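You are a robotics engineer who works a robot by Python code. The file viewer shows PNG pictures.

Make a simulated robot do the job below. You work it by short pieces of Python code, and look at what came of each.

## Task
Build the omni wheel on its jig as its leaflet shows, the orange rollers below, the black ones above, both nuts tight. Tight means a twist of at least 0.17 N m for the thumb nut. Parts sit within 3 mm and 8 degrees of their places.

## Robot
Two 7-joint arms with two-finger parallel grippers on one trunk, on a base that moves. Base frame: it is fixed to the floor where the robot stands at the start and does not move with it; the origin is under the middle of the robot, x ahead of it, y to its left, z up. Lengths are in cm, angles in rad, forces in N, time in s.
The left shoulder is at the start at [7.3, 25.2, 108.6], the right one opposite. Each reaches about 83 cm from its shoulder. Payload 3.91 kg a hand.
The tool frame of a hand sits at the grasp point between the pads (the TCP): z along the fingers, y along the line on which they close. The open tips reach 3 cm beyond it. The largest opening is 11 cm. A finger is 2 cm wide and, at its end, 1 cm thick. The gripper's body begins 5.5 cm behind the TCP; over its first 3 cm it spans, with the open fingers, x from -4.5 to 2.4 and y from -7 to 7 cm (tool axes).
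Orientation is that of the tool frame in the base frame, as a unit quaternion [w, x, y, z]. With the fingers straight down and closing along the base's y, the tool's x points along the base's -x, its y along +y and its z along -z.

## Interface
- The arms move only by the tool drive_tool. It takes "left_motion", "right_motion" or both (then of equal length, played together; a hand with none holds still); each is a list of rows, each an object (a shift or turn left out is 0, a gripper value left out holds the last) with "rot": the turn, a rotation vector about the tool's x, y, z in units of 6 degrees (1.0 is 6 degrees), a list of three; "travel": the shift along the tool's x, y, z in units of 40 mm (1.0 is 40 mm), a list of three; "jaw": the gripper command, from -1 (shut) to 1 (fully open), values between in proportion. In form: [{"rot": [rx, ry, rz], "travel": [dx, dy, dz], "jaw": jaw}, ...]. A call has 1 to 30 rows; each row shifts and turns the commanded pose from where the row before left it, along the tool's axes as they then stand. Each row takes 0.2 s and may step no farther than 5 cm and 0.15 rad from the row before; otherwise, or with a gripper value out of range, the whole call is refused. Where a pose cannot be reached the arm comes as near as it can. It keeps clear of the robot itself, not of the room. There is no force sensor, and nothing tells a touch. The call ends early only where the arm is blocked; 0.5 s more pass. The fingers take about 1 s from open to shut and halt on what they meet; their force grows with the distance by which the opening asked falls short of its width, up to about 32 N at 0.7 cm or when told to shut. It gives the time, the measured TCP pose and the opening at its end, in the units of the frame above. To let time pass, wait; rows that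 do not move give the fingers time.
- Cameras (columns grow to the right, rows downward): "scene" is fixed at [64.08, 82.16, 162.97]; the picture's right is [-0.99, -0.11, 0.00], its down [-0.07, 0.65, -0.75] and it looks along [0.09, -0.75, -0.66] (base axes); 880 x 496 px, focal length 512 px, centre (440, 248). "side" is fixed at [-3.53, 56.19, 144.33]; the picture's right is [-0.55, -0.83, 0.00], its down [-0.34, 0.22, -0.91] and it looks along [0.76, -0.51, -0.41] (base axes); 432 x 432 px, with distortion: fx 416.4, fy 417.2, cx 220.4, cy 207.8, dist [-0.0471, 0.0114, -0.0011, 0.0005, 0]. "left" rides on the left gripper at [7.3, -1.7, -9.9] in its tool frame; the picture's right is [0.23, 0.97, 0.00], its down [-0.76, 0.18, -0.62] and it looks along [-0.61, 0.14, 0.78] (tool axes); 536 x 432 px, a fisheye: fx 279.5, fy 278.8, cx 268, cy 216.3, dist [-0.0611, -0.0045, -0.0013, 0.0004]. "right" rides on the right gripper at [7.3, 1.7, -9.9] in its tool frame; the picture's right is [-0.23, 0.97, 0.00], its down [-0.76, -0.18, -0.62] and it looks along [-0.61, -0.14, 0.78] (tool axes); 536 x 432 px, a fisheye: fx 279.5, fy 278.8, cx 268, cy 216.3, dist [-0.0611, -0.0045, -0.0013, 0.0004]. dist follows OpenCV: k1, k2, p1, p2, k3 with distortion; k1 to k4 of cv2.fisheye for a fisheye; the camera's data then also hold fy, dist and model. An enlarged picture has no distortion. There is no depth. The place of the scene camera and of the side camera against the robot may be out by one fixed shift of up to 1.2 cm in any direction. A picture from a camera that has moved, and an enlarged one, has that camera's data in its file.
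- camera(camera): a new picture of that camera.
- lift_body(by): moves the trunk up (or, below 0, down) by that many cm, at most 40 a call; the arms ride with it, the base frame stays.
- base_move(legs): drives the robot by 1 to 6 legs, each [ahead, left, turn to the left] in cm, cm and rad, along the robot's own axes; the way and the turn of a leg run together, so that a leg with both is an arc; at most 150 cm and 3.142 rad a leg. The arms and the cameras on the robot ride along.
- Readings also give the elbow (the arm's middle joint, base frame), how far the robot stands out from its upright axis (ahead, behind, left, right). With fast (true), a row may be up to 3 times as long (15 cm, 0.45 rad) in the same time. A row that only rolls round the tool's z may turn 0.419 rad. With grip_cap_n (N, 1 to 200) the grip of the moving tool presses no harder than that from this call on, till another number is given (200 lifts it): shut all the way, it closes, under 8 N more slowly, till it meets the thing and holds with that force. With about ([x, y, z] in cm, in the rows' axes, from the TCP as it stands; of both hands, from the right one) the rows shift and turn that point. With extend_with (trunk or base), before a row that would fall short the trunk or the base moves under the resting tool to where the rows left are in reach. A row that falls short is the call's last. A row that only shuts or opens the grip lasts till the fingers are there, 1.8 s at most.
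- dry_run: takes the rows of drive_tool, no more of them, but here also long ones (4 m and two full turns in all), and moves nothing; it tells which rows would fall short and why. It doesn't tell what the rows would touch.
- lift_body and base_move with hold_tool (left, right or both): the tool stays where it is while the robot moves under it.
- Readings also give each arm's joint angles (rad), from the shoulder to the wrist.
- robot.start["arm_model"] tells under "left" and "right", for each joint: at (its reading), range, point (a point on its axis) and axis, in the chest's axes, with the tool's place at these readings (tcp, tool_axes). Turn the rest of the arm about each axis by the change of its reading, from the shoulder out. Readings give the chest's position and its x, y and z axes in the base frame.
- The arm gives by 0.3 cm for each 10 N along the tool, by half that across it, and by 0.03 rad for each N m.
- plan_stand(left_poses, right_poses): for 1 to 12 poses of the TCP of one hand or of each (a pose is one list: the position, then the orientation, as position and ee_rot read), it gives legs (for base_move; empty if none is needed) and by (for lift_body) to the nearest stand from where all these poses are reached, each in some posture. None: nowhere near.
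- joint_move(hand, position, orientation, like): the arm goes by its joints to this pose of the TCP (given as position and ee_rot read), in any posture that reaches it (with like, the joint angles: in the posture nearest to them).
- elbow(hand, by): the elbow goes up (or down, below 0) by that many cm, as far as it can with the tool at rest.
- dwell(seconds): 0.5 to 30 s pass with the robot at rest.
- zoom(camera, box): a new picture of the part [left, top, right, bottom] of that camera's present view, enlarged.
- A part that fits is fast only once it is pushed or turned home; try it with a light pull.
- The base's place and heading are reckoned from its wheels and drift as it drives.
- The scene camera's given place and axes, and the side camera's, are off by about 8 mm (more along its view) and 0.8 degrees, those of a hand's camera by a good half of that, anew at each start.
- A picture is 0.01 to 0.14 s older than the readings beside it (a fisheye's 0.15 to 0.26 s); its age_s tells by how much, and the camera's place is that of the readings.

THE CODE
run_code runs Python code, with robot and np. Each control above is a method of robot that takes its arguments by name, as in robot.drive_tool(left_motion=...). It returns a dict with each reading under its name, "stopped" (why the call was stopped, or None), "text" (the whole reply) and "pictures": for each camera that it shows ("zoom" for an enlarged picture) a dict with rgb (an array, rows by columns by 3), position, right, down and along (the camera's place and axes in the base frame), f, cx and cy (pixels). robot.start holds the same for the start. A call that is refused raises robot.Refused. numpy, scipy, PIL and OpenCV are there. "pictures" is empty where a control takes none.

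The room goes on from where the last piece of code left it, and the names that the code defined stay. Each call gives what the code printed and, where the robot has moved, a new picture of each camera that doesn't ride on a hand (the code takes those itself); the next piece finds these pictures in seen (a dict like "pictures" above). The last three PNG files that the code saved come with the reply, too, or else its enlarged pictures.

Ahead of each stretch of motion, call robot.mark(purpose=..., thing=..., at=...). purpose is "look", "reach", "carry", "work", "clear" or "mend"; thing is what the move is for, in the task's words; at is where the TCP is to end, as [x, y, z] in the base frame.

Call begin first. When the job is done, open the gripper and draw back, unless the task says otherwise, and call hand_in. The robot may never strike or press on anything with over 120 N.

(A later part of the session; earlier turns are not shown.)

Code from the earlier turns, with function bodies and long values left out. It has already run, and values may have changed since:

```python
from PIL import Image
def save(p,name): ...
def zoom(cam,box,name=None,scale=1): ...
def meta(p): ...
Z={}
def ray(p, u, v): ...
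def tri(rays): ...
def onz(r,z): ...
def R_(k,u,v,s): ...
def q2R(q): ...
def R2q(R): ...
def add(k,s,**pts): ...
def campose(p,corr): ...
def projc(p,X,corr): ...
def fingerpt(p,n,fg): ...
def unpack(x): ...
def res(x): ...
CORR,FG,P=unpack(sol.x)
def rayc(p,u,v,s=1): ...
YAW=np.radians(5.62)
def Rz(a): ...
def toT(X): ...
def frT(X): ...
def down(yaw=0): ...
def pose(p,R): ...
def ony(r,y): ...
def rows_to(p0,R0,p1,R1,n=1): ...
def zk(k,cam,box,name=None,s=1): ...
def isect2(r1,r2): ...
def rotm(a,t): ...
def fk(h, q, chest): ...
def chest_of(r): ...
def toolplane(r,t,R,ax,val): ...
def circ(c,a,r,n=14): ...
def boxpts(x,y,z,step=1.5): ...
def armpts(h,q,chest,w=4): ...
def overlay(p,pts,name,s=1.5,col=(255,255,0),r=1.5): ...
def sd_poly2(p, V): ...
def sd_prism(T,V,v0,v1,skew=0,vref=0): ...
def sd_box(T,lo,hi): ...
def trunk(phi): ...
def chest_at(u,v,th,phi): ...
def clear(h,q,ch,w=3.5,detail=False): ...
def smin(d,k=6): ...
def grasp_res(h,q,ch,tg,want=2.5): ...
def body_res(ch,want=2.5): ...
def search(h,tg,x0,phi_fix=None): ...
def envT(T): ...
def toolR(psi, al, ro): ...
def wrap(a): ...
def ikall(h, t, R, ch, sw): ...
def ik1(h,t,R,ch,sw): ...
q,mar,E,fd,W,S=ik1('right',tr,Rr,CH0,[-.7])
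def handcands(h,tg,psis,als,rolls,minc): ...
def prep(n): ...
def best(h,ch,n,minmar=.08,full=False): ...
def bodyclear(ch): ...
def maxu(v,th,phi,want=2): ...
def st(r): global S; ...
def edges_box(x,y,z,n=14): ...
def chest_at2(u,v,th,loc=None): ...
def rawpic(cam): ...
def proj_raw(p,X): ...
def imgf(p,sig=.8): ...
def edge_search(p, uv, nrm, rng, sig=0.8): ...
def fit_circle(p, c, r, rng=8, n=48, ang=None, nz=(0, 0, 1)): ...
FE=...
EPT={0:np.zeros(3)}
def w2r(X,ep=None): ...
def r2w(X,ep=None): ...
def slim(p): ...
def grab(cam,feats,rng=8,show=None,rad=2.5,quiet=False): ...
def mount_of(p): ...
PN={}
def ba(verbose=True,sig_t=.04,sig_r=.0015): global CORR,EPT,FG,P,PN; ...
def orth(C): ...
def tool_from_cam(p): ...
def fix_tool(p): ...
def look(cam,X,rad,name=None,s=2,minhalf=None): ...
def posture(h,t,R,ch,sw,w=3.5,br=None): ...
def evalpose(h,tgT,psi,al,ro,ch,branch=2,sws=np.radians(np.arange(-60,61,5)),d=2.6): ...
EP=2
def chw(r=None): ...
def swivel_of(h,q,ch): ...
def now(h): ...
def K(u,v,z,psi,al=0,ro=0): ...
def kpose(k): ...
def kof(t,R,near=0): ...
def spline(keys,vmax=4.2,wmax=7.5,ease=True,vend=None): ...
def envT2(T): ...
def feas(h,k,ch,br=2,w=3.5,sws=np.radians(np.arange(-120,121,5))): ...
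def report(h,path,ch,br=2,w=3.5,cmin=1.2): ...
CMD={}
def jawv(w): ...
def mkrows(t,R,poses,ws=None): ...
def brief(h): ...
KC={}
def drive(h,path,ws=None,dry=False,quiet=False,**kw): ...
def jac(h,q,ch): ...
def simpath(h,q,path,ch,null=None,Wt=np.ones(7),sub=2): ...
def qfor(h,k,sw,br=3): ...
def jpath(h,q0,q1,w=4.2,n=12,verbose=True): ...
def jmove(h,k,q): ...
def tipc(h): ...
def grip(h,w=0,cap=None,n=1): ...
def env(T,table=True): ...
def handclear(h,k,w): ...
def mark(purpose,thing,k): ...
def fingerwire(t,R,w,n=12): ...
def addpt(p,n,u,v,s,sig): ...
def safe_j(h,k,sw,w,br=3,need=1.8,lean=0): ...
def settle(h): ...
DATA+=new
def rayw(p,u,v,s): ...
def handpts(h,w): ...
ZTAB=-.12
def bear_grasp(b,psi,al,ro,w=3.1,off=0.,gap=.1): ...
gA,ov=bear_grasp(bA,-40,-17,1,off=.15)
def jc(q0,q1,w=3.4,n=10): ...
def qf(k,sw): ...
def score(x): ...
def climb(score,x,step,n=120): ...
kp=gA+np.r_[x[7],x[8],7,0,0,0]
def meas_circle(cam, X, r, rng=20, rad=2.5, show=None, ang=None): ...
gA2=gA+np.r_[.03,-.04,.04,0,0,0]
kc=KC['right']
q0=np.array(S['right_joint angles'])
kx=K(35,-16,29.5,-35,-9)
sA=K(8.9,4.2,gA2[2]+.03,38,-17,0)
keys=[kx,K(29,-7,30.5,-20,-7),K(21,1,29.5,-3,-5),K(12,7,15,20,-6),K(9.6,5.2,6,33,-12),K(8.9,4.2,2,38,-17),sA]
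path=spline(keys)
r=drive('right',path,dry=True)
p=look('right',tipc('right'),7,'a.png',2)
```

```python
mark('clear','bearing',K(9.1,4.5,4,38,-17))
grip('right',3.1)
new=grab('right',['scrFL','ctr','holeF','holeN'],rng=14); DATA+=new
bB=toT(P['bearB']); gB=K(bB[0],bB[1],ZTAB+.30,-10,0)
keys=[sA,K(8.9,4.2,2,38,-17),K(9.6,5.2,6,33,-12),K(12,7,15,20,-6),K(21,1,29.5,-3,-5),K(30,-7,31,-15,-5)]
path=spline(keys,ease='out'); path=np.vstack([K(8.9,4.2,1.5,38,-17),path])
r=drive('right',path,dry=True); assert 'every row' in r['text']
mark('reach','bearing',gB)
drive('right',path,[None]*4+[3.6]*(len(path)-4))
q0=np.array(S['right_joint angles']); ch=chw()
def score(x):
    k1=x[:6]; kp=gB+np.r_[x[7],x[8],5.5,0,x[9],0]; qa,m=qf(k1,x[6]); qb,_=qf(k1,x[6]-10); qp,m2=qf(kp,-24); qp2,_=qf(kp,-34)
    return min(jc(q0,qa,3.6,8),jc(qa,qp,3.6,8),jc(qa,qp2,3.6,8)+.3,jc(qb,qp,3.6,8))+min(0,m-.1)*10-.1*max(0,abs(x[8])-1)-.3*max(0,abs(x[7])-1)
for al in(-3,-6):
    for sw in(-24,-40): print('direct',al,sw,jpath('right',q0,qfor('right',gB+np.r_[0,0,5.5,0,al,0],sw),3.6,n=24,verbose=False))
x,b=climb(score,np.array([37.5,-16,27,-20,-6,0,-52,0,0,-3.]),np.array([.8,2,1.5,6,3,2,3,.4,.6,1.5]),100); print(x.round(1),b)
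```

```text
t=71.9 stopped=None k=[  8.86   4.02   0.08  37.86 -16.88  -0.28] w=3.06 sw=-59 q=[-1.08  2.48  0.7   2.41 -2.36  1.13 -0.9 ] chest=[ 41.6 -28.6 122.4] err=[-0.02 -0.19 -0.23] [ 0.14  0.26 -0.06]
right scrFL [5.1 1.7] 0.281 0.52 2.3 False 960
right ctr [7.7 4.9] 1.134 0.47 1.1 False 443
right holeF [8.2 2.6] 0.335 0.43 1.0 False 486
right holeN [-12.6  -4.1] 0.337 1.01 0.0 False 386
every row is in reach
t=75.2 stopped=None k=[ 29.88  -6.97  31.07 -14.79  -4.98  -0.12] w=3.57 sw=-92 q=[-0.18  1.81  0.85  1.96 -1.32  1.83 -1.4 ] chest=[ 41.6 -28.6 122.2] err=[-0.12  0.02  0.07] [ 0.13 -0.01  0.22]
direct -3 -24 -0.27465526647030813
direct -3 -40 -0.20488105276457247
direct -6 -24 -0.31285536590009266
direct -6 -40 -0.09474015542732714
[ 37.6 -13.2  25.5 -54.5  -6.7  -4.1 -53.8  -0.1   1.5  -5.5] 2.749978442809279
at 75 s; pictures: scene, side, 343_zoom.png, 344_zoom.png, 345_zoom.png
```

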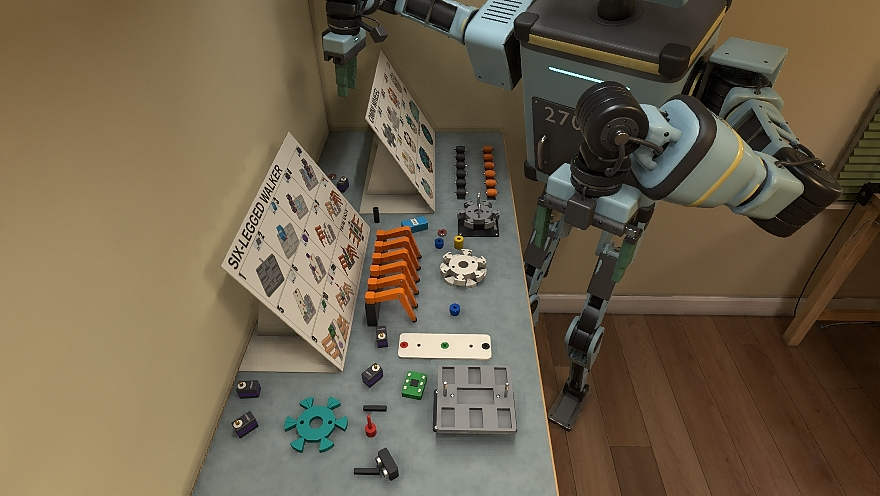

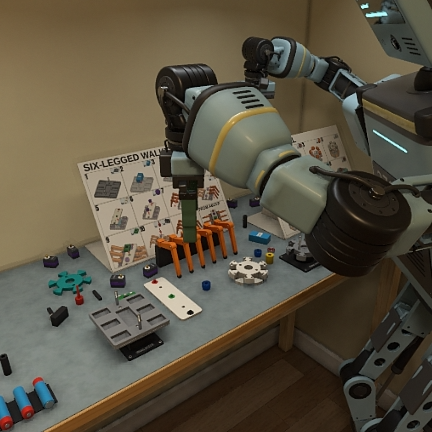

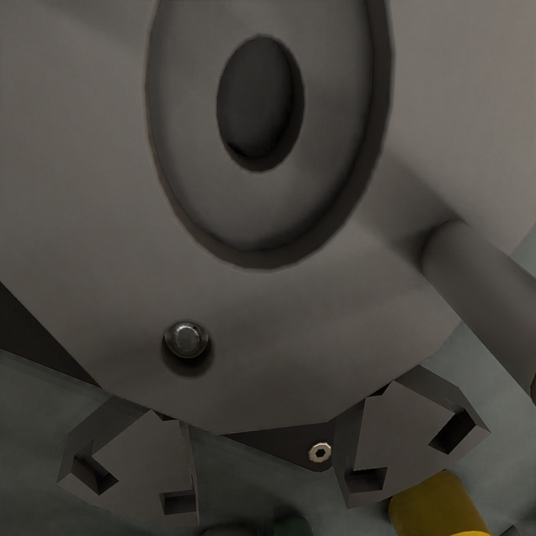

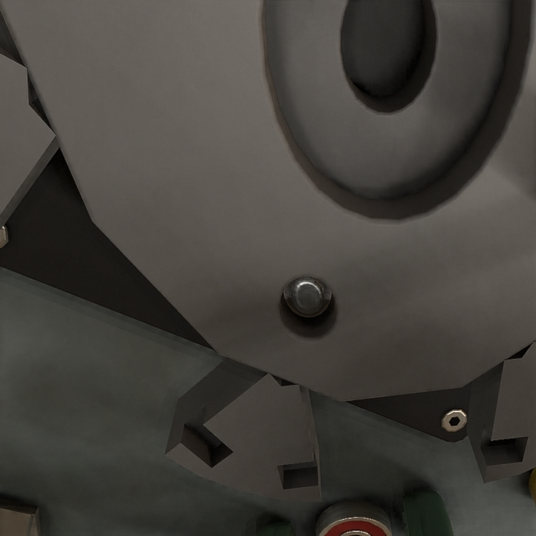

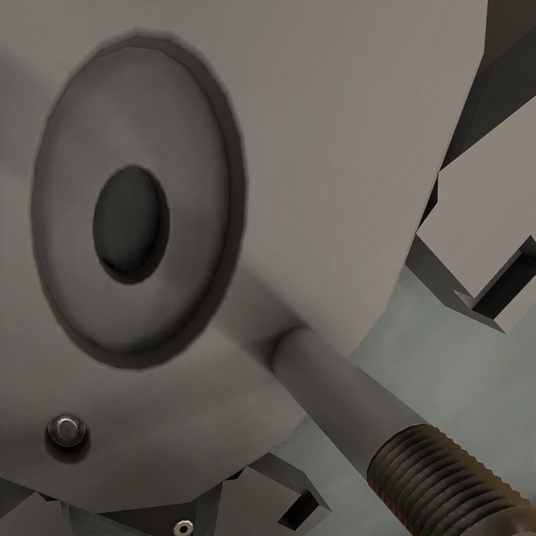

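```python
k1=x[:6]; kp=gB+np.r_[x[7],min(x[8],1.0),5.5,0,x[9],0]
mark('reach','bearing',gB)
safe_j('right',k1,x[6],3.6)
safe_j('right',kp,-24,3.6)
path=np.array([kp+(gB-kp)*np.array([a,a,b,a,a,a]) for a,b in((.25,.15),(.7,.45),(.95,.7),(1,.8),(1,.8))])
Q=simpath('right',S['right_joint angles'],np.vstack([path,gB]),chw())
for q in Q: print(q.round(2),round(np.degrees(swivel_of('right',q,chw()))),clear('right',q,chw(),3.6,True))
assert min(min(clear('right',q,chw(),3.6,True).values()) for q in Q)>1.2
drive('right',path,3.3); print(clear('right',np.array(S['right_joint angles']),chw(),3.3,True))
Y,rr,e,g,p=meas_circle('right',P['bearB'],.95,show='a.png',rad=4); t,R=tool_from_cam(p)
print(toT(Y),rr,e,g,'in tool',(w2r(Y)-t)@R,'expected',(P['bearB']-CMD['right'][0])@CMD['right'][1]); print(toT(r2w(t+R[:,2]*3)),S['right_position'],t)
```

```text
room 3.0 margin 0.35
t=77.9 stopped=None k=[ 37.51 -13.34  25.5  -54.53  -6.73  -4.04] w=3.57 sw=-55 q=[ 0.32  2.2  -0.22  1.85 -1.13  1.23 -1.12] chest=[ 41.6 -28.4 122.2] err=[-0.04 -0.09 -0.01] [-0.11  0.02 -0.03]
dq [ 0.009 -0.016  0.008  0.    -0.015  0.018  0.007]
room 2.7 margin 0.34
t=79.8 stopped=None k=[ 39.6  -19.06   5.73  -9.99  -5.54   0.26] w=3.57 sw=-26 q=[-0.15  2.21 -0.49  1.8  -1.04  0.54 -2.07] chest=[ 41.6 -28.5 122.1] err=[0.03 0.09 0.05] [-0.27 -0.02 -0.02]
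dq [ 0.022 -0.02   0.009  0.003 -0.051  0.028  0.039]
[-0.16  2.17 -0.48  1.77 -1.03  0.57 -2.11] -28 {'back': 2.6, 'leaf': 4.1, 'servo': 4.3}
[-0.19  2.1  -0.44  1.72 -1.01  0.62 -2.16] -30 {'back': 2.2, 'leaf': 3.9, 'servo': 2.9, 'table': 5.9}
[-0.23  2.06 -0.4   1.68 -1.01  0.64 -2.19] -31 {'back': 1.6, 'leaf': 3.6, 'servo': 2.0, 'table': 4.5}
[-0.25  2.05 -0.38  1.66 -1.01  0.64 -2.19] -32 {'back': 1.5, 'leaf': 3.4, 'servo': 1.7, 'table': 4.0}
[-0.25  2.05 -0.38  1.66 -1.01  0.64 -2.19] -32 {'back': 1.5, 'leaf': 3.4, 'servo': 1.7, 'table': 4.0}
[-0.3   2.03 -0.35  1.65 -1.02  0.62 -2.18] -31 {'back': 1.5, 'leaf': 2.9, 'servo': 1.6, 'table': 2.9}
t=81.2 stopped=None k=[ 39.73 -20.12   1.18 -10.01  -0.19   0.16] w=3.3 sw=-32 q=[-0.25  2.05 -0.38  1.67 -1.02  0.64 -2.18] chest=[ 41.6 -28.5 122.1] err=[ 0.    0.02 -0.1 ] [-0.19 -0.16 -0.01]
{'back': 1.6, 'leaf': 3.3, 'servo': 1.7, 'table': 3.9}
[ 39.684 -20.032   0.566] 0.9445812049877762 0.16006744687247032 1.8062478332978729 in tool [ 0.091 -0.045  3.642] expected [0.    0.    3.714]
[ 39.78  -20.002   1.208] [109.4, -33.42, 89.3] [109.478 -33.175  89.352]
at 81 s; pictures: scene, side, a.png
```

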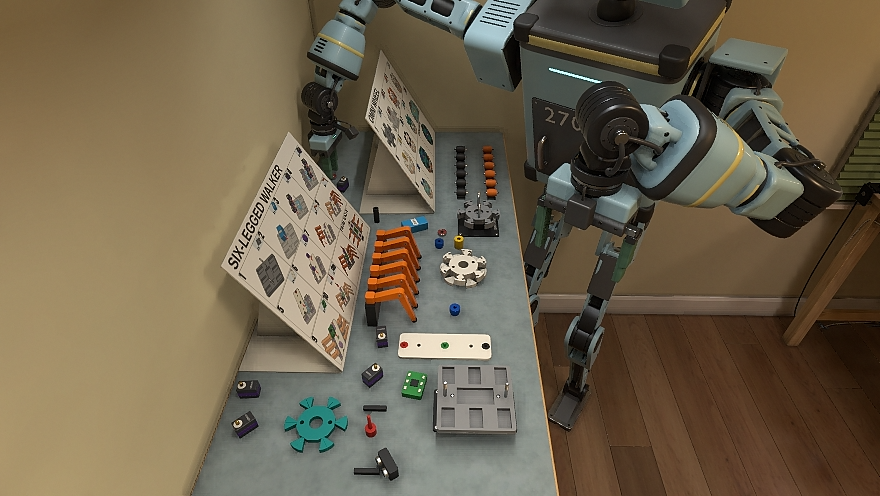

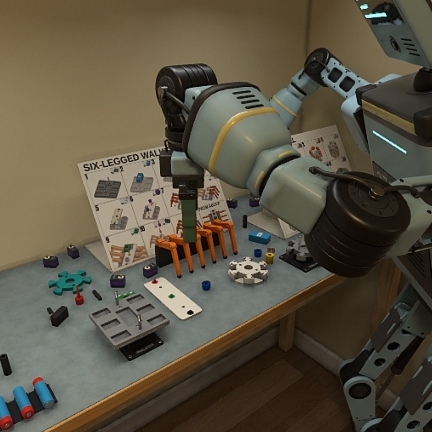

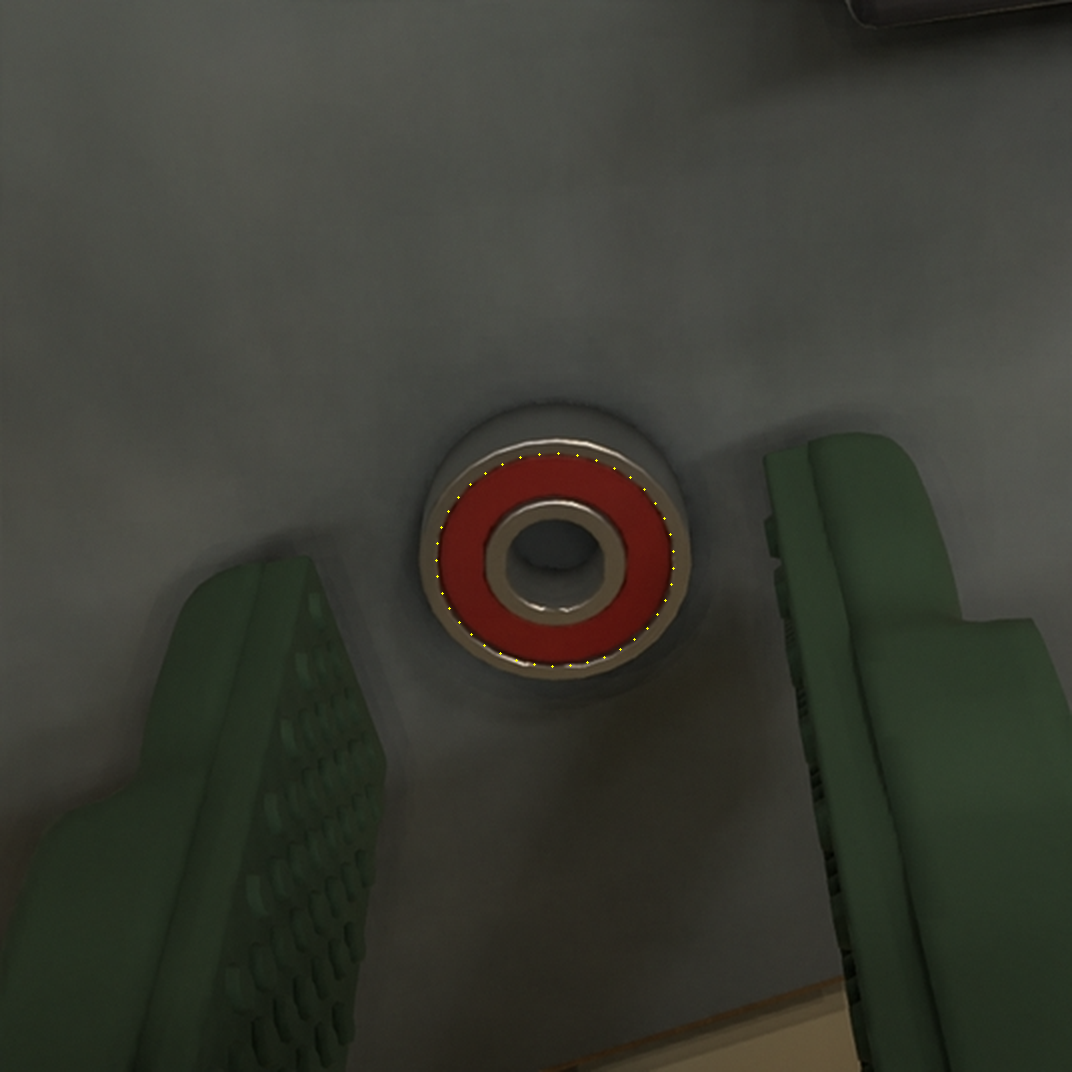

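```python
gB2=gB+np.r_[-.04,0,.03,0,0,0]; kc=KC['right']
mark('reach','bearing',gB2)
drive('right',[kc+(gB2-kc)*.65,gB2])
grip('right',0,15); assert 2.0<S['right_width']<2.25
Y,rr,e,g,p=meas_circle('right',P['bearB'],.95,rad=3); t,R=tool_from_cam(p); print('in tool',(w2r(Y)-t)@R,rr)
Z['bB_table']=p
mark('carry','bearing',K(0,0,4.2,90))
drive('right',[kp+(gB2-kp)*np.array([a,a,b,a,a,a]) for a,b in((1,.88),(.7,.5),(.2,.12),(0,0))])
p=look('right',tipc('right'),3,'a.png',2); Z['bB_held']=p
q0=np.array(S['right_joint angles'])
for kx,sw in((K(37.5,-13.3,28,-50,-7),-54),(K(36,-13,30,-35,-7),-56),(K(35,-11,30.5,-30,-6),-58),(K(36,-10,30,-40,-6),-58)):
    print(kx,jpath('right',q0,qfor('right',kx,sw),2.2,n=24,verbose=False),jpath('right',q0,qfor('right',kx,sw-10),2.2,n=24,verbose=False))
```

```text
t=81.9 stopped=None k=[ 39.57 -20.13   0.2  -10.06  -0.21   0.19] w=3.3 sw=-31 q=[-0.3   2.04 -0.35  1.66 -1.04  0.62 -2.16] chest=[ 41.6 -28.5 122.1] err=[-0.12  0.02 -0.01] [-0.22 -0.18 -0.06]
t=83.2 stopped=None k=[ 39.65 -20.05   0.19  -9.99  -0.23   0.11] w=2.06 sw=-32 q=[-0.3   2.03 -0.35  1.66 -1.04  0.62 -2.16] chest=[ 41.6 -28.5 122.1] err=[-0.04  0.1  -0.02] [-0.15 -0.21  0.01]
in tool [-0.017  0.034  2.512] 0.9481933100704553
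t=84.5 stopped=None k=[ 39.59 -19.08   5.81 -10.04  -5.34   0.11] w=2.06 sw=-26 q=[-0.15  2.21 -0.49  1.8  -1.03  0.55 -2.08] chest=[ 41.6 -28.5 122. ] err=[0.02 0.06 0.13] [-0.08  0.15 -0.05]
[ 37.5 -13.3  28.  -50.   -7.    0. ] 2.4419986228842134 2.6927615244313117
[ 36. -13.  30. -35.  -7.   0.] 2.527516639149278 2.3654258165042417
[ 35.  -11.   30.5 -30.   -6.    0. ] 2.319590900738624 2.0152628003691277
[ 36. -10.  30. -40.  -6.   0.] 2.6492486459553106 2.5286048459692894
at 84 s; pictures: scene, side, a.png
```

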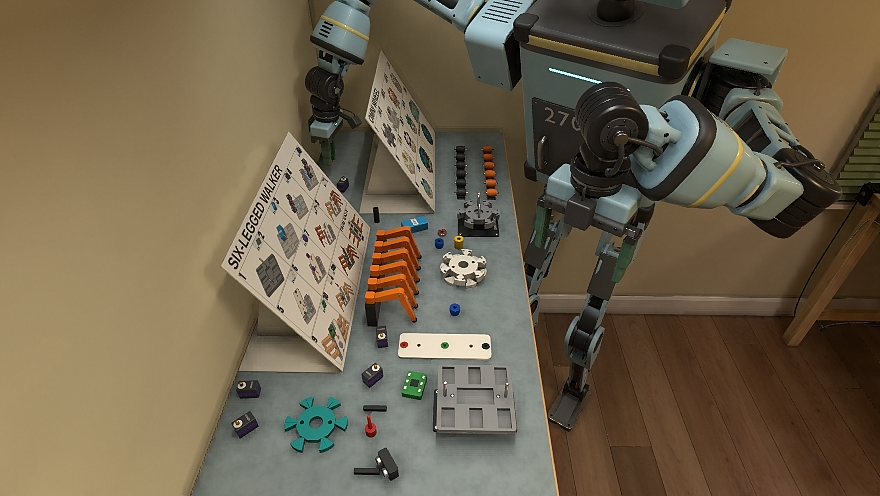

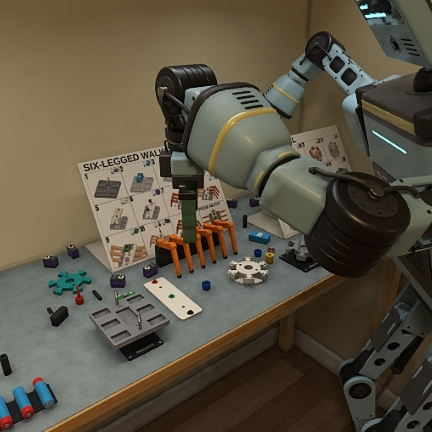

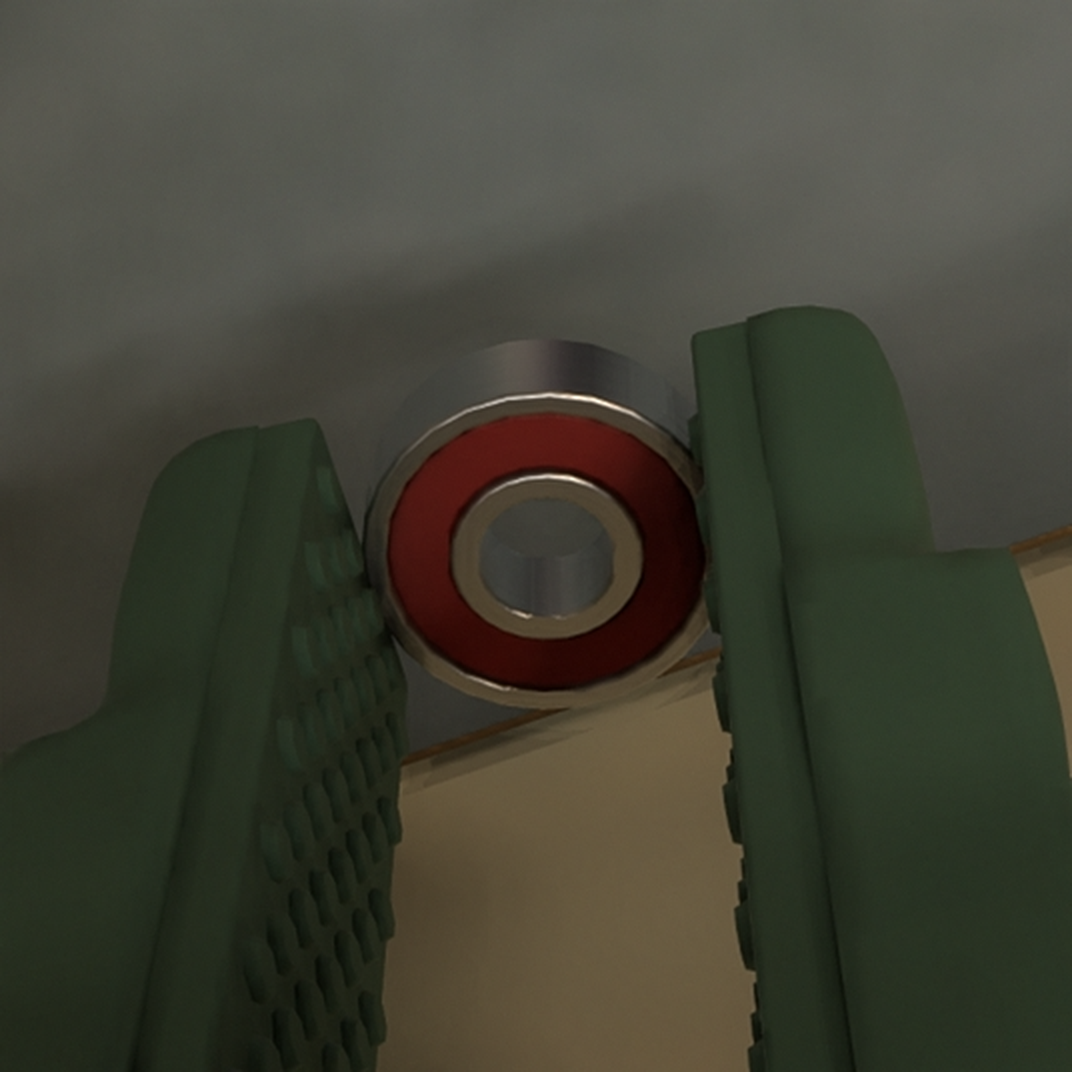

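```python
RT=[K(0,0,4,-90),K(0,0,14,-90),K(-4.2,-11.9,1.5,-90),K(-4.2,-34.3,1.5,-90),K(3.8,-34.3,1.5,-90),K(3.8,-34.3,10,-90),K(4,0,6,-180),K(-4,0,6,-180),K(3.6,2,4,-150),K(3.6,-2,4,-30),K(3.9,17.3,1,-130),K(9.4,8.7,.5,-90),K(5.8,29.5,.5,-90)]
LT=[K(29,55,.3,0),K(29,55,12,0),K(0,0,6.5,90),K(0,0,13,90),K(5.8,29.5,.5,90)]
sws=np.radians(np.arange(-180,180,6.))
def natural(h,k,ch):
    t,R=kpose(k); q,mar,E,fd,W,Sh=ik1(h,t,R,ch,sws); s=1 if h=='left' else -1
    okside=(np.degrees(sws)*s>50)&(np.degrees(sws)*s<150)
    m=np.where(okside,mar[:,:2].max(1),-9); i=m.argmax(); b=mar[i,:2].argmax()
    return m[i],np.linalg.norm(W[0]-Sh),round(np.degrees(sws[i])),q[i,b],toT(E[i])
out=[]
for th in(-10,-20,-30,-40):
    for u in(-30,-33,-36,-39):
        for v in(5,10,15,20,25):
            c=chest_at2(u,v,np.radians(th)); bc=bodyclear(c)[0]
            if bc<4: continue
            Rr_=[natural('right',k,c)[:2] for k in RT]; Ll=[natural('left',k,c)[:2] for k in LT]
            a=np.array(Rr_); l=np.array(Ll)
            out.append((min(a[:12,0].min(),l[:4,0].min()),th,u,v,bc,a[:12,0].min(),a[:12,1].min(),a[:12,1].max(),a[12,0],a[12,1],l[:4,0].min(),l[:4,1].min(),l[:4,1].max()))
out=np.array(out); print(out[np.argsort(-out[:,0])][:16].round(2))
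```

```text
[[  0.35 -30.   -30.    25.     8.45   0.35  36.3   57.34  -0.01  55.01   0.46  44.32  47.72]
 [  0.35 -20.   -33.    20.    13.71   0.35  35.41  52.68  -0.03  57.49   0.43  47.2   53.28]
 [  0.34 -10.   -39.    15.    22.05   0.34  37.72  54.44  -0.12  62.09   0.41  49.85  63.51]
 [  0.33 -10.   -36.    15.    19.19   0.33  34.93  51.76  -0.05  59.93   0.4   48.06  60.69]
 [  0.32 -20.   -36.    20.    16.56   0.32  38.3   55.09  -0.09  59.81   0.46  48.6   56.09]
 [  0.31 -20.   -39.    25.    19.45   0.41  40.9   60.26   0.01  59.56   0.31  54.42  58.05]
 [  0.31 -30.   -33.    25.    11.32   0.31  39.23  59.63  -0.07  57.49   0.47  47.24  49.26]
 [  0.3  -20.   -36.    25.    16.56   0.45  37.97  57.9    0.08  57.07   0.3   53.01  55.18]
 [  0.29 -20.   -33.    25.    13.71   0.34  35.05  55.61   0.12  54.64   0.29  50.42  52.32]
 [  0.27 -20.   -39.    20.    19.45   0.27  41.21  57.56  -0.18  62.19   0.47  50.13  58.92]
 [  0.25 -10.   -39.    20.    22.05   0.41  37.    53.68   0.08  59.     0.25  53.87  62.45]
 [  0.25 -10.   -36.    20.    19.19   0.3   34.12  51.28   0.13  56.72   0.25  52.21  59.58]
 [  0.25 -30.   -36.    25.    14.24   0.25  42.16  61.97  -0.14  60.02   0.52  49.2   52.07]
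 [  0.24 -20.   -30.    15.    10.8    0.24  33.49  50.18  -0.16  58.49   0.53  41.4   51.96]
 [  0.24 -20.   -30.    20.    10.8    0.24  32.54  50.33   0.01  55.24   0.4   45.96  50.48]
 [  0.24 -10.   -33.    10.    16.3    0.24  32.33  51.6   -0.21  61.41   0.53  42.25  59.46]]
at 84 s; pictures: none, as the robot has not moved
```

```python
mark('carry','bearing',K(0,0,4.2,-90))
kx=K(36,-10,30,-40,-6)
safe_j('right',kx,-58,2.2)
path=spline([kx,K(27,-3,31.5,-35,-3),K(15,7,31,-30,0)])
r=drive('right',path,dry=True); assert 'every row' in r['text']
drive('right',path); assert 2.0<S['right_width']<2.15
def arc_to(goalT,thT):
    x,y,hd=S['robot x, y, heading']; goal=w2r(frT([*goalT,0]))[:2]; th=wrap(YAW+np.radians(thT)+EPT[EP][2]-hd)
    d=Rz(-hd)[:2,:2]@(goal-[x,y]); V=np.array([[np.sin(th),-(1-np.cos(th))],[1-np.cos(th),np.sin(th)]])/th
    return np.r_[np.linalg.solve(V,d),th]
leg=arc_to((-33,21.5),-19); print(leg)
x_,y_,hd=S['robot x, y, heading']; c0,R0=chest_of(S)
for s in np.linspace(0,1,9)[1:]:
    th=leg[2]*s; V=np.array([[np.sin(th),-(1-np.cos(th))],[1-np.cos(th),np.sin(th)]])/th; b=np.r_[[x_,y_]+Rz(hd)[:2,:2]@V@(leg[:2]*s),0]
    c=(r2w(b+Rz(th)@(c0-[x_,y_,0])),Rz(th-EPT[EP][2])@R0)
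    out=[]
    for h in('right','left'):
        a=armpts(h,np.array(S[h+'_joint angles']),c,S[h+'_width']); D=env(toT(np.vstack([a['body'],a['fore'],a['upper'],a['tips']]))); kk=min(D,key=lambda z:D[z].min()); out+=[kk,round(D[kk].min(),1),toT(a['t']).round()]
    print(round(s,2),toT(r2w(b))[:2].round(1),np.round(bodyclear(c),1),*out)
```

```text
room 2.6 margin 0.35
t=86.5 stopped=None k=[ 35.95 -10.06  30.02 -40.17  -6.06   0.12] w=2.06 sw=-59 q=[ 0.23  2.2   0.01  1.77 -1.06  1.41 -1.33] chest=[ 41.6 -28.5 122.2] err=[-0.05 -0.05  0.02] [-0.13  0.03 -0.18]
dq [-0.006 -0.014  0.015 -0.002 -0.013  0.014  0.009]
every row is in reach
t=88.8 stopped=None k=[ 14.96   7.09  31.03 -29.89   0.14  -0.13] w=2.06 sw=-57 q=[-0.21  2.39  0.76  2.02 -0.9   1.34 -0.82] chest=[ 41.7 -28.6 122.2] err=[-0.04  0.09  0.03] [0.18 0.06 0.11]
[ 4.818 33.365 -1.255]
0.12 [-30.9  -6.5] [ 6.6 13.2] leaf 13.1 [14.  3. 34.] walk 20.1 [-6. 45. 32.]
0.25 [-33.1  -2.9] [10.5 17. ] leaf 12.1 [13. -0. 34.] walk 19.8 [-0. 44. 32.]
0.38 [-34.7   1. ] [14.  19.4] right 10.4 [11. -4. 34.] walk 19.8 [ 5. 42. 32.]
0.5 [-35.7   5.1] [17.1 22.7] right 9.1 [ 9. -7. 34.] legs 19.4 [10. 40. 32.]
0.62 [-36.    9.3] [19.8 26.9] right 8.9 [ 6. -9. 34.] legs 19.3 [15. 36. 32.]
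0.75 [-35.6  13.5] [21.5 31.6] right 9.8 [  3. -12.  34.] legs 19.3 [19. 32. 32.]
0.88 [-34.6  17.6] [18.  34.2] right 11.6 [ -0. -13.  34.] wleaf 16.1 [22. 27. 32.]
1.0 [-33.   21.5] [14.1 37.4] right 14.5 [ -4. -14.  34.] wleaf 13.2 [24. 22. 32.]
at 89 s; pictures: scene, side
```

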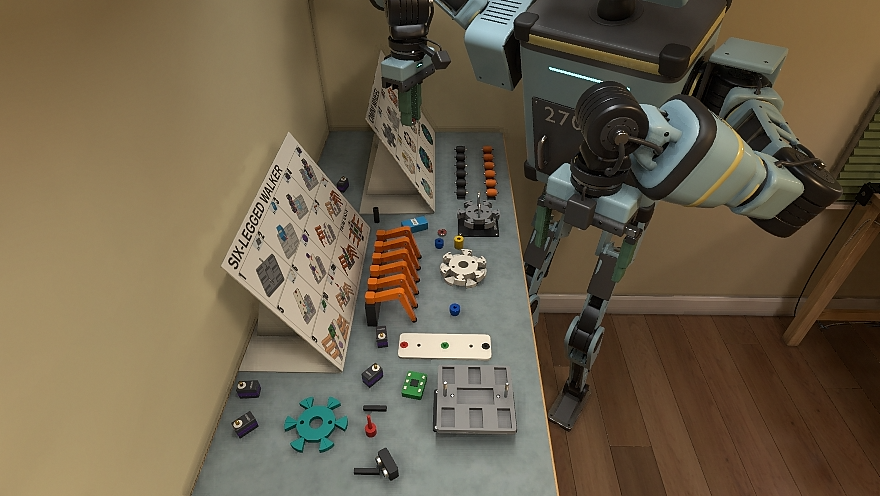

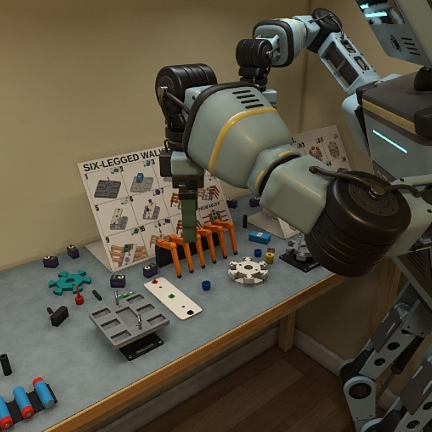

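```python
robot.mark(purpose='carry',thing='bearing',at=[67.7,-17.5,92.2])
r=st(robot.base_move(legs=[[float(a) for a in leg]])); print(r['text'])
EP=3; EPT[3]=EPT[2].copy(); CMD.clear()
for n in('nut2','spacer','bearA','bearB'): FE.pop(n,None)
allp=np.array([P[n] for n in FE])
now('right'); now('left')
p=look('right',w2r(frT([0,-12,2])),24); overlay(p,w2r(allp),'a.png',2,r=2)
p=look('left',w2r(frT([8,20,2])),24); overlay(p,w2r(allp),'b.png',2,r=2)
```

```text
clock: 92.8
left_position: [89.69, 7.86, 116.92]
left_ee_rot: [-0.001, 0.113, 0.994, 0.0]
left_width: 10.99
left_joint angles: [1.876, 0.513, -1.136, 1.41, 1.504, -2.005, 0.885]
left_elbow: [74.69, 31.54, 123.01]
right_position: [65.27, -31.66, 119.2]
right_ee_rot: [-0.001, 0.743, 0.669, -0.002]
right_width: 2.06
right_joint angles: [-0.206, 2.398, 0.756, 2.012, -0.899, 1.346, -0.824]
right_elbow: [39.73, -47.91, 143.31]
trunk travel left (down, up): [-47.1, 4.3]
robot x, y, heading: [32.42, 1.12, -0.227]
stands out: [59.2, 28.0, 47.2, 54.1]
chest position: [34.29, 0.79, 122.17]
chest axes: [[0.9313, -0.2171, -0.2926], [0.227, 0.9739, -0.0002], [0.285, -0.0662, 0.9562]]
cut short: leg 1
at 93 s; pictures: scene, side, a.png, b.png
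```

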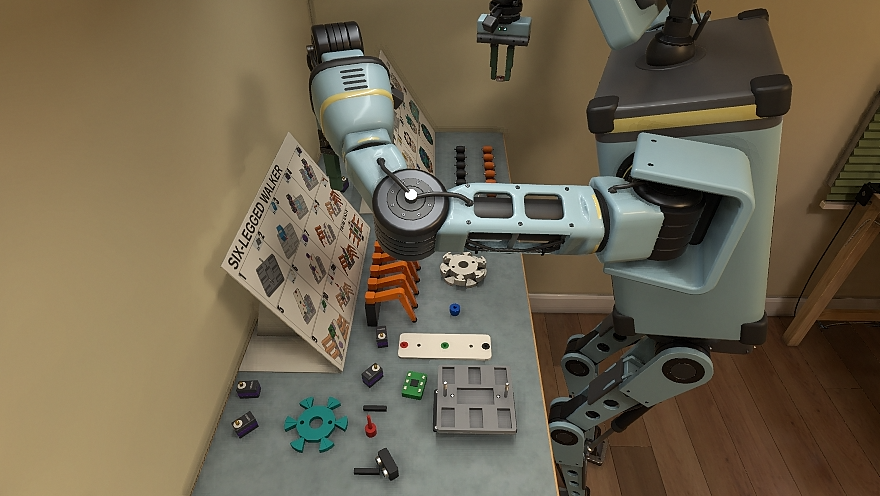

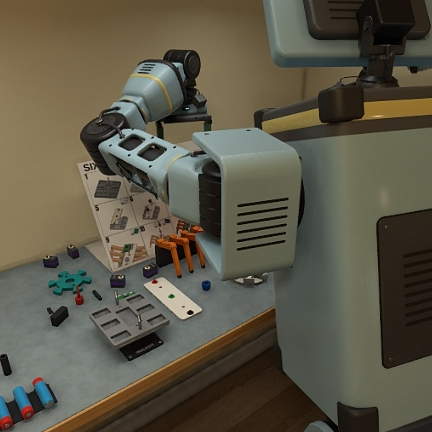

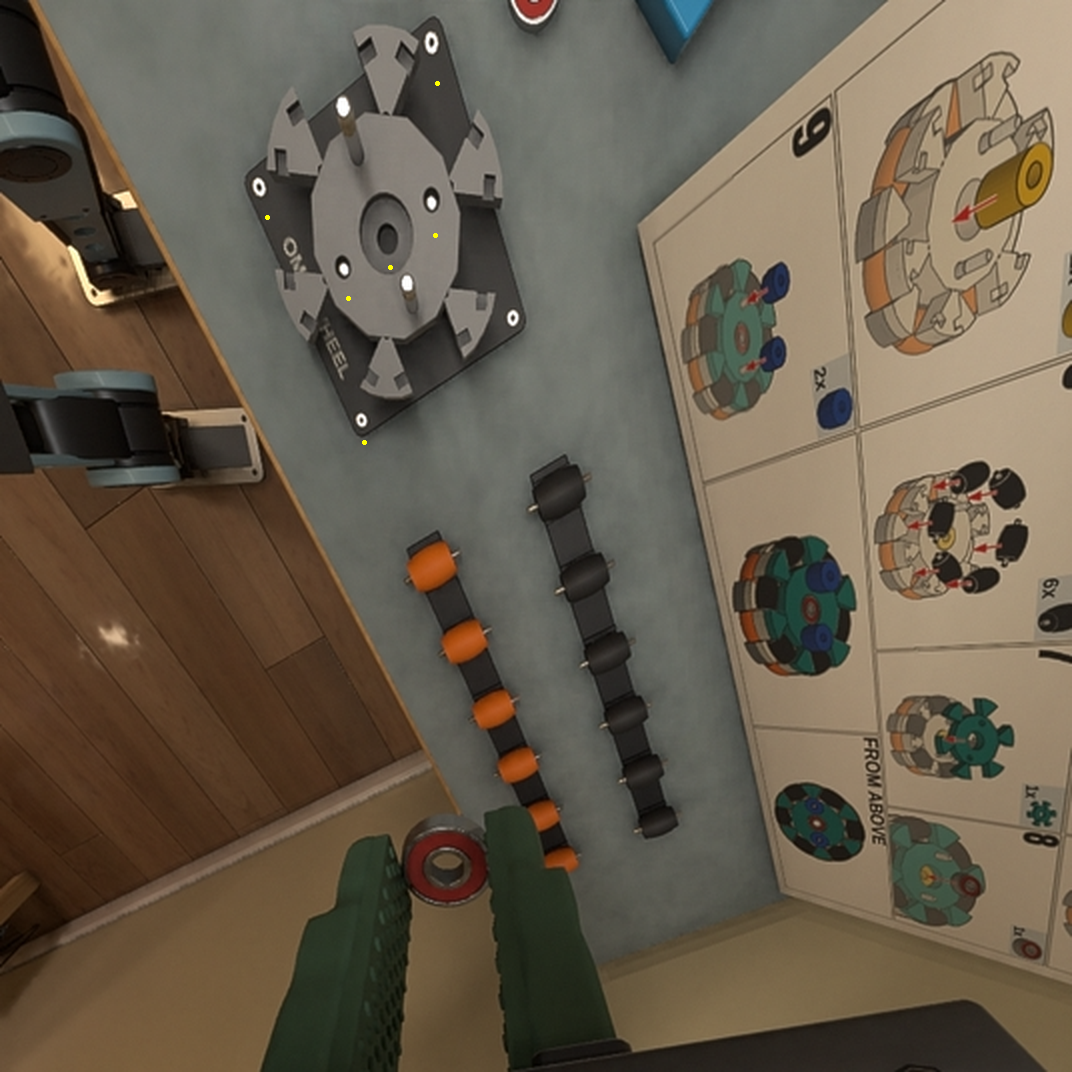

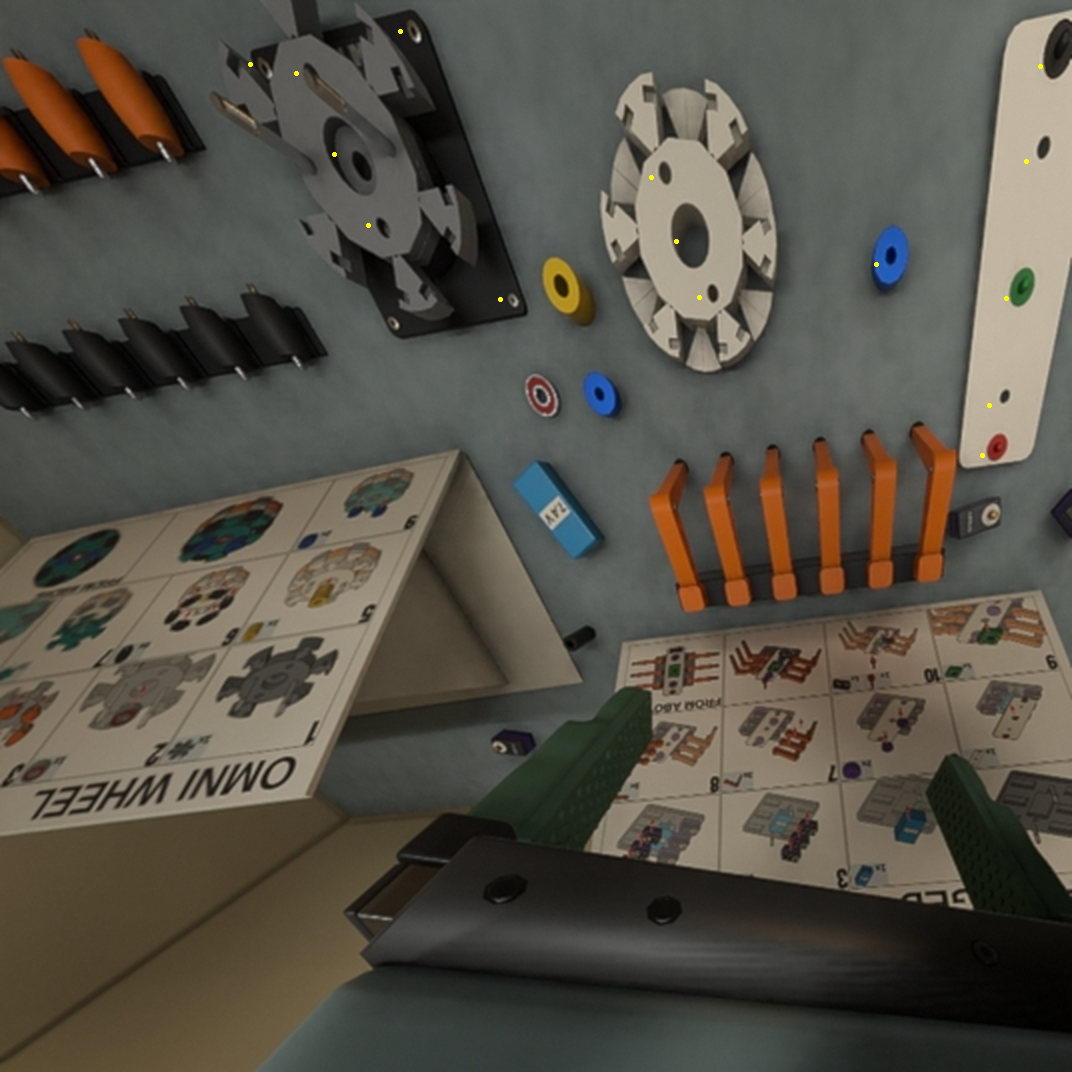

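```python
print(r['stopped'])
n0=len(DATA)
p=look('right',w2r(frT([0,-12,2])),24)
for n,(u,v) in dict(scrFL=(432,42),scrNL=(259,186),scrNR=(361,420),ctr=(386,234),holeF=(431,201),holeN=(343,267)).items(): addpt(p,n,u,v,2,1.5)
p=look('left',w2r(frT([8,20,2])),24)
for n,(u,v) in dict(scrFL=(514,300),scrNL=(414,31),wc=(690,235),whN=(665,172),whF=(713,293),dhN=(1044,146),dhF=(1004,396),dgrn=(1021,287)).items(): addpt(p,n,u,v,2,1.5)
ba(False,sig_t=.09); print(EPT[3],PN['right',92.8],PN['left',92.8]); del DATA[n0:]
chB=chw(); print(toT(chB[0]),bodyclear(chB))
q0=np.array(S['right_joint angles'])
kH=K(0,0,15,-90)
for sw in(-70,-80,-90,-100):
    q=qfor('right',kH,sw,1); print(sw,q,jpath('right',q0,q,2.1,n=16,verbose=False))
jpath('right',q0,qfor('right',kH,-85,1),2.1,n=8)
kL0=kof(*now('left')); print(kL0,np.degrees(swivel_of('left',S['left_joint angles'],chB)))
for kL in(K(28,55,14,0),K(28,55,14,60),K(28,55,14,-60),K(28,55,14,120)):
    print(kL,natural('left',kL,chB))
```

```text
None
[0.259 0.974 0.02 ] [-0.031 -0.02  -0.012 -0.     0.     0.   ] [ 0.031  0.019 -0.015  0.    -0.    -0.   ]
[-31.394  21.198  37.025] (np.float64(13.865031814060611), np.float64(37.723414034303815))
-70 [ 2.203  0.49  -1.924  2.054 -1.389  1.271 -0.434] 6.247024113697506
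-80 [ 2.044  0.528 -1.747  2.054 -1.476  1.424 -0.413] 6.239962731949461
-90 [ 1.877  0.54  -1.564  2.054 -1.558  1.578 -0.404] 6.250139199045698
-100 [ 1.711  0.526 -1.38   2.054 -1.64   1.732 -0.409] 6.271410528192476
0.0 [  -4.4  -14.7   31.  -102.8   -0.1    0. ] right 14.9 sw -57
0.12 [  -8.2  -24.2   31.7 -119.9    4.3   -4. ] right 12.0 sw -66
0.25 [ -11.7  -29.1   28.8 -131.8   12.5   -2.7] right 9.0 sw -79
0.38 [ -12.2  -29.1   23.8 -137.7   20.6    2.7] right 6.7 sw -90
0.5 [  -9.5  -24.8   19.3 -137.2   26.7    8.5] right 6.2 sw -98
0.62 [  -5.4  -17.5   16.8 -129.7   29.2   11.2] right 7.2 sw -104
0.75 [  -2.2   -9.4   16.  -116.5   26.5    9.3] right 8.7 sw -105
0.88 [  -0.7   -2.8   15.6 -101.8   16.9    4.7] jig 7.1 sw -99
1.0 [  0.   0.  15. -90.  -0.  -0.] jig 6.8 sw -85
[ 24.426  21.688  28.728 -19.765   0.055   0.103] 109.92815799432874
[28. 55. 14.  0.  0.  0.] (np.float64(0.5177624144869271), np.float64(50.182442489095145), 84, array([ 2.098,  1.287, -1.876,  1.539,  1.637, -1.489,  0.586]), array([ 0.828, 69.46 , 38.3  ]))
[28. 55. 14. 60.  0.  0.] (np.float64(0.5177624144869271), np.float64(50.182442489095145), 84, array([ 2.098,  1.287, -1.876,  1.539,  1.637, -1.489,  1.634]), array([ 0.828, 69.46 , 38.3  ]))
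[ 28.  55.  14. -60.   0.   0.] (np.float64(0.5177624144869271), np.float64(50.182442489095145), 84, array([ 2.098,  1.287, -1.876,  1.539,  1.637, -1.489, -0.461]), array([ 0.828, 69.46 , 38.3  ]))
[ 28.  55.  14. 120.   0.   0.] (np.float64(0.5177624144869271), np.float64(50.182442489095145), 84, array([ 2.098,  1.287, -1.876,  1.539, -1.504,  1.489, -0.461]), array([ 0.828, 69.46 , 38.3  ]))
at 93 s; pictures: 382_zoom.png, 383_zoom.png
```

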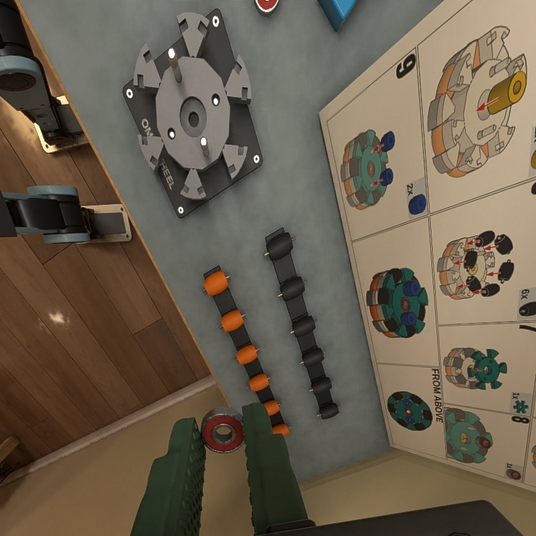

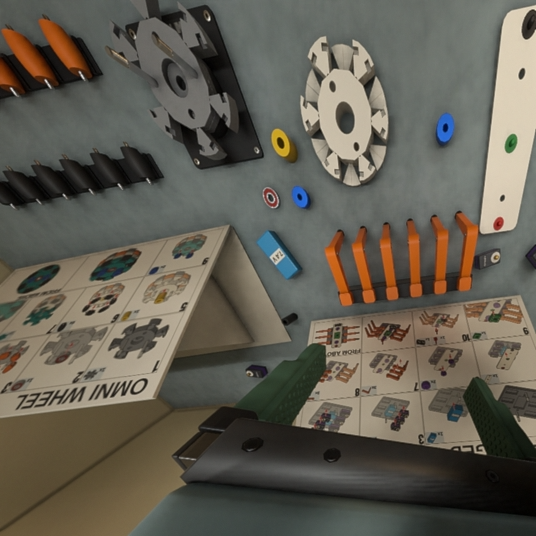

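```python
kL=K(28,55,15,0)
mark('reach','teal cover',kL)
safe_j('left',kL,100,11,br=0,need=4)
mark('carry','bearing',K(0,0,4.2,-90))
safe_j('right',kH,-85,2.1,br=1,need=4); print(S['text'])
assert 2.0<S['right_width']<2.15
allp=np.array([P[n] for n in FE])
p=look('right',w2r(frT([0,0,4])),10); overlay(p,w2r(allp),'a.png',2,r=2)
p=look('left',w2r(P['tc']),12); overlay(p,w2r(allp),'b.png',2,r=2)
```

```text
room 4.9 margin 0.3
t=95.0 stopped=None k=[28.08 54.98 14.96 -0.05  0.06  0.27] w=10.99 sw=101 q=[ 1.45  1.26 -1.02  1.54  1.45 -1.72  0.57] chest=[ 34.3   0.8 122.2] err=[ 0.08 -0.01 -0.04] [-0.27  0.06 -0.05]
dq [-0.044 -0.006  0.056 -0.003 -0.01  -0.012 -0.008]
room 6.2 margin 0.46
Traceback (most recent call last):
  File "code80", line 6, in <module>
    safe_j('right',kH,-85,2.1,br=1,need=4); print(S['text'])
    ~~~~~~^^^^^^^^^^^^^^^^^^^^^^^^^^^^^^^^
  File "code59", line 5, in safe_j
    return jmove(h,k,q)
  File "code42", line 23, in jmove
    r=st(robot.joint_move(hand=h,position=[float(a) for a in w2r(t)],orientation=[float(a) for a in R2q(Rr_)],like=[float(a) for a in q]))
         ~~~~~~~~~~~~~~~~^^^^^^^^^^^^^^^^^^^^^^^^^^^^^^^^^^^^^^^^^^^^^^^^^^^^^^^^^^^^^^^^^^^^^^^^^^^^^^^^^^^^^^^^^^^^^^^^^^^^^^^^^^^^^^^^
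Refused: it found no way there; nothing moved
at 95 s; pictures: scene, side
```

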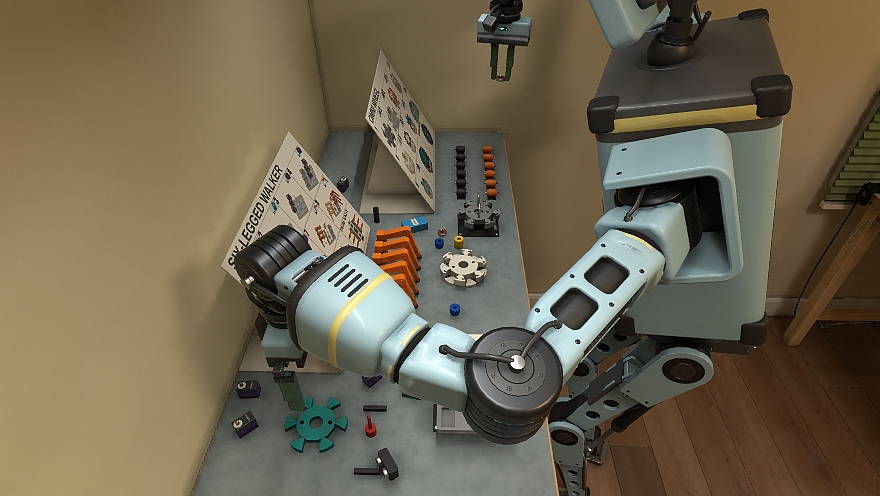

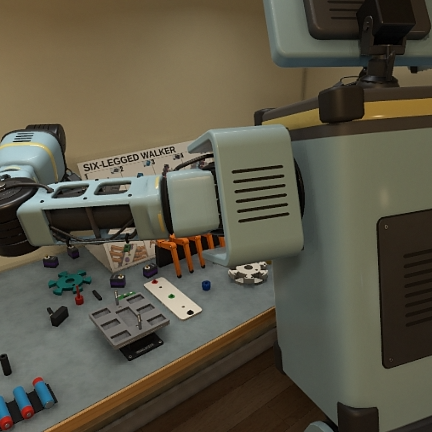

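```python
q0=np.array(S['right_joint angles']); chB=chw()
def stray(h,q0,q1):
    T=np.array([fk(h,q0+(q1-q0)*s,chB)[2] for s in np.linspace(0,1,21)]); a,b=T[0],T[-1]; u=np.clip((T-a)@(b-a)/((b-a)@(b-a)),0,1)
    tilt=max(np.degrees(np.arccos(-fk(h,q0+(q1-q0)*s,chB)[3][2,2])) for s in np.linspace(0,1,11))
    return np.linalg.norm(T-(a+u[:,None]*(b-a)),axis=1).max().round(1),(min(a[2],b[2])-T[:,2].min()).round(1),round(tilt)
for k in(kH,K(-2,-6,15,-90),K(-4,-12,15,-90),K(-4,-18,15,-90),K(-4,-24,16,-90),K(-6,-12,20,-90)):
    for sw in(-75,-90,-105,-120):
        q=qfor('right',k,sw,1); print(k[:3],sw,q.round(2),stray('right',q0,q),round(jpath('right',q0,q,2.1,n=12,verbose=False),1))
```

```text
code81:5: RuntimeWarning: invalid value encountered in arccos
  tilt=max(np.degrees(np.arccos(-fk(h,q0+(q1-q0)*s,chB)[3][2,2])) for s in np.linspace(0,1,11))
Traceback (most recent call last):
  File "code81", line 9, in <module>
    q=qfor('right',k,sw,1); print(k[:3],sw,q.round(2),stray('right',q0,q),round(jpath('right',q0,q,2.1,n=12,verbose=False),1))
                                                      ~~~~~^^^^^^^^^^^^^^
  File "code81", line 6, in stray
    return np.linalg.norm(T-(a+u[:,None]*(b-a)),axis=1).max().round(1),(min(a[2],b[2])-T[:,2].min()).round(1),round(tilt)
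                                                                                                              ~~~~~^^^^^^
ValueError: cannot convert float NaN to integer
at 95 s; pictures: none, as the robot has not moved
```

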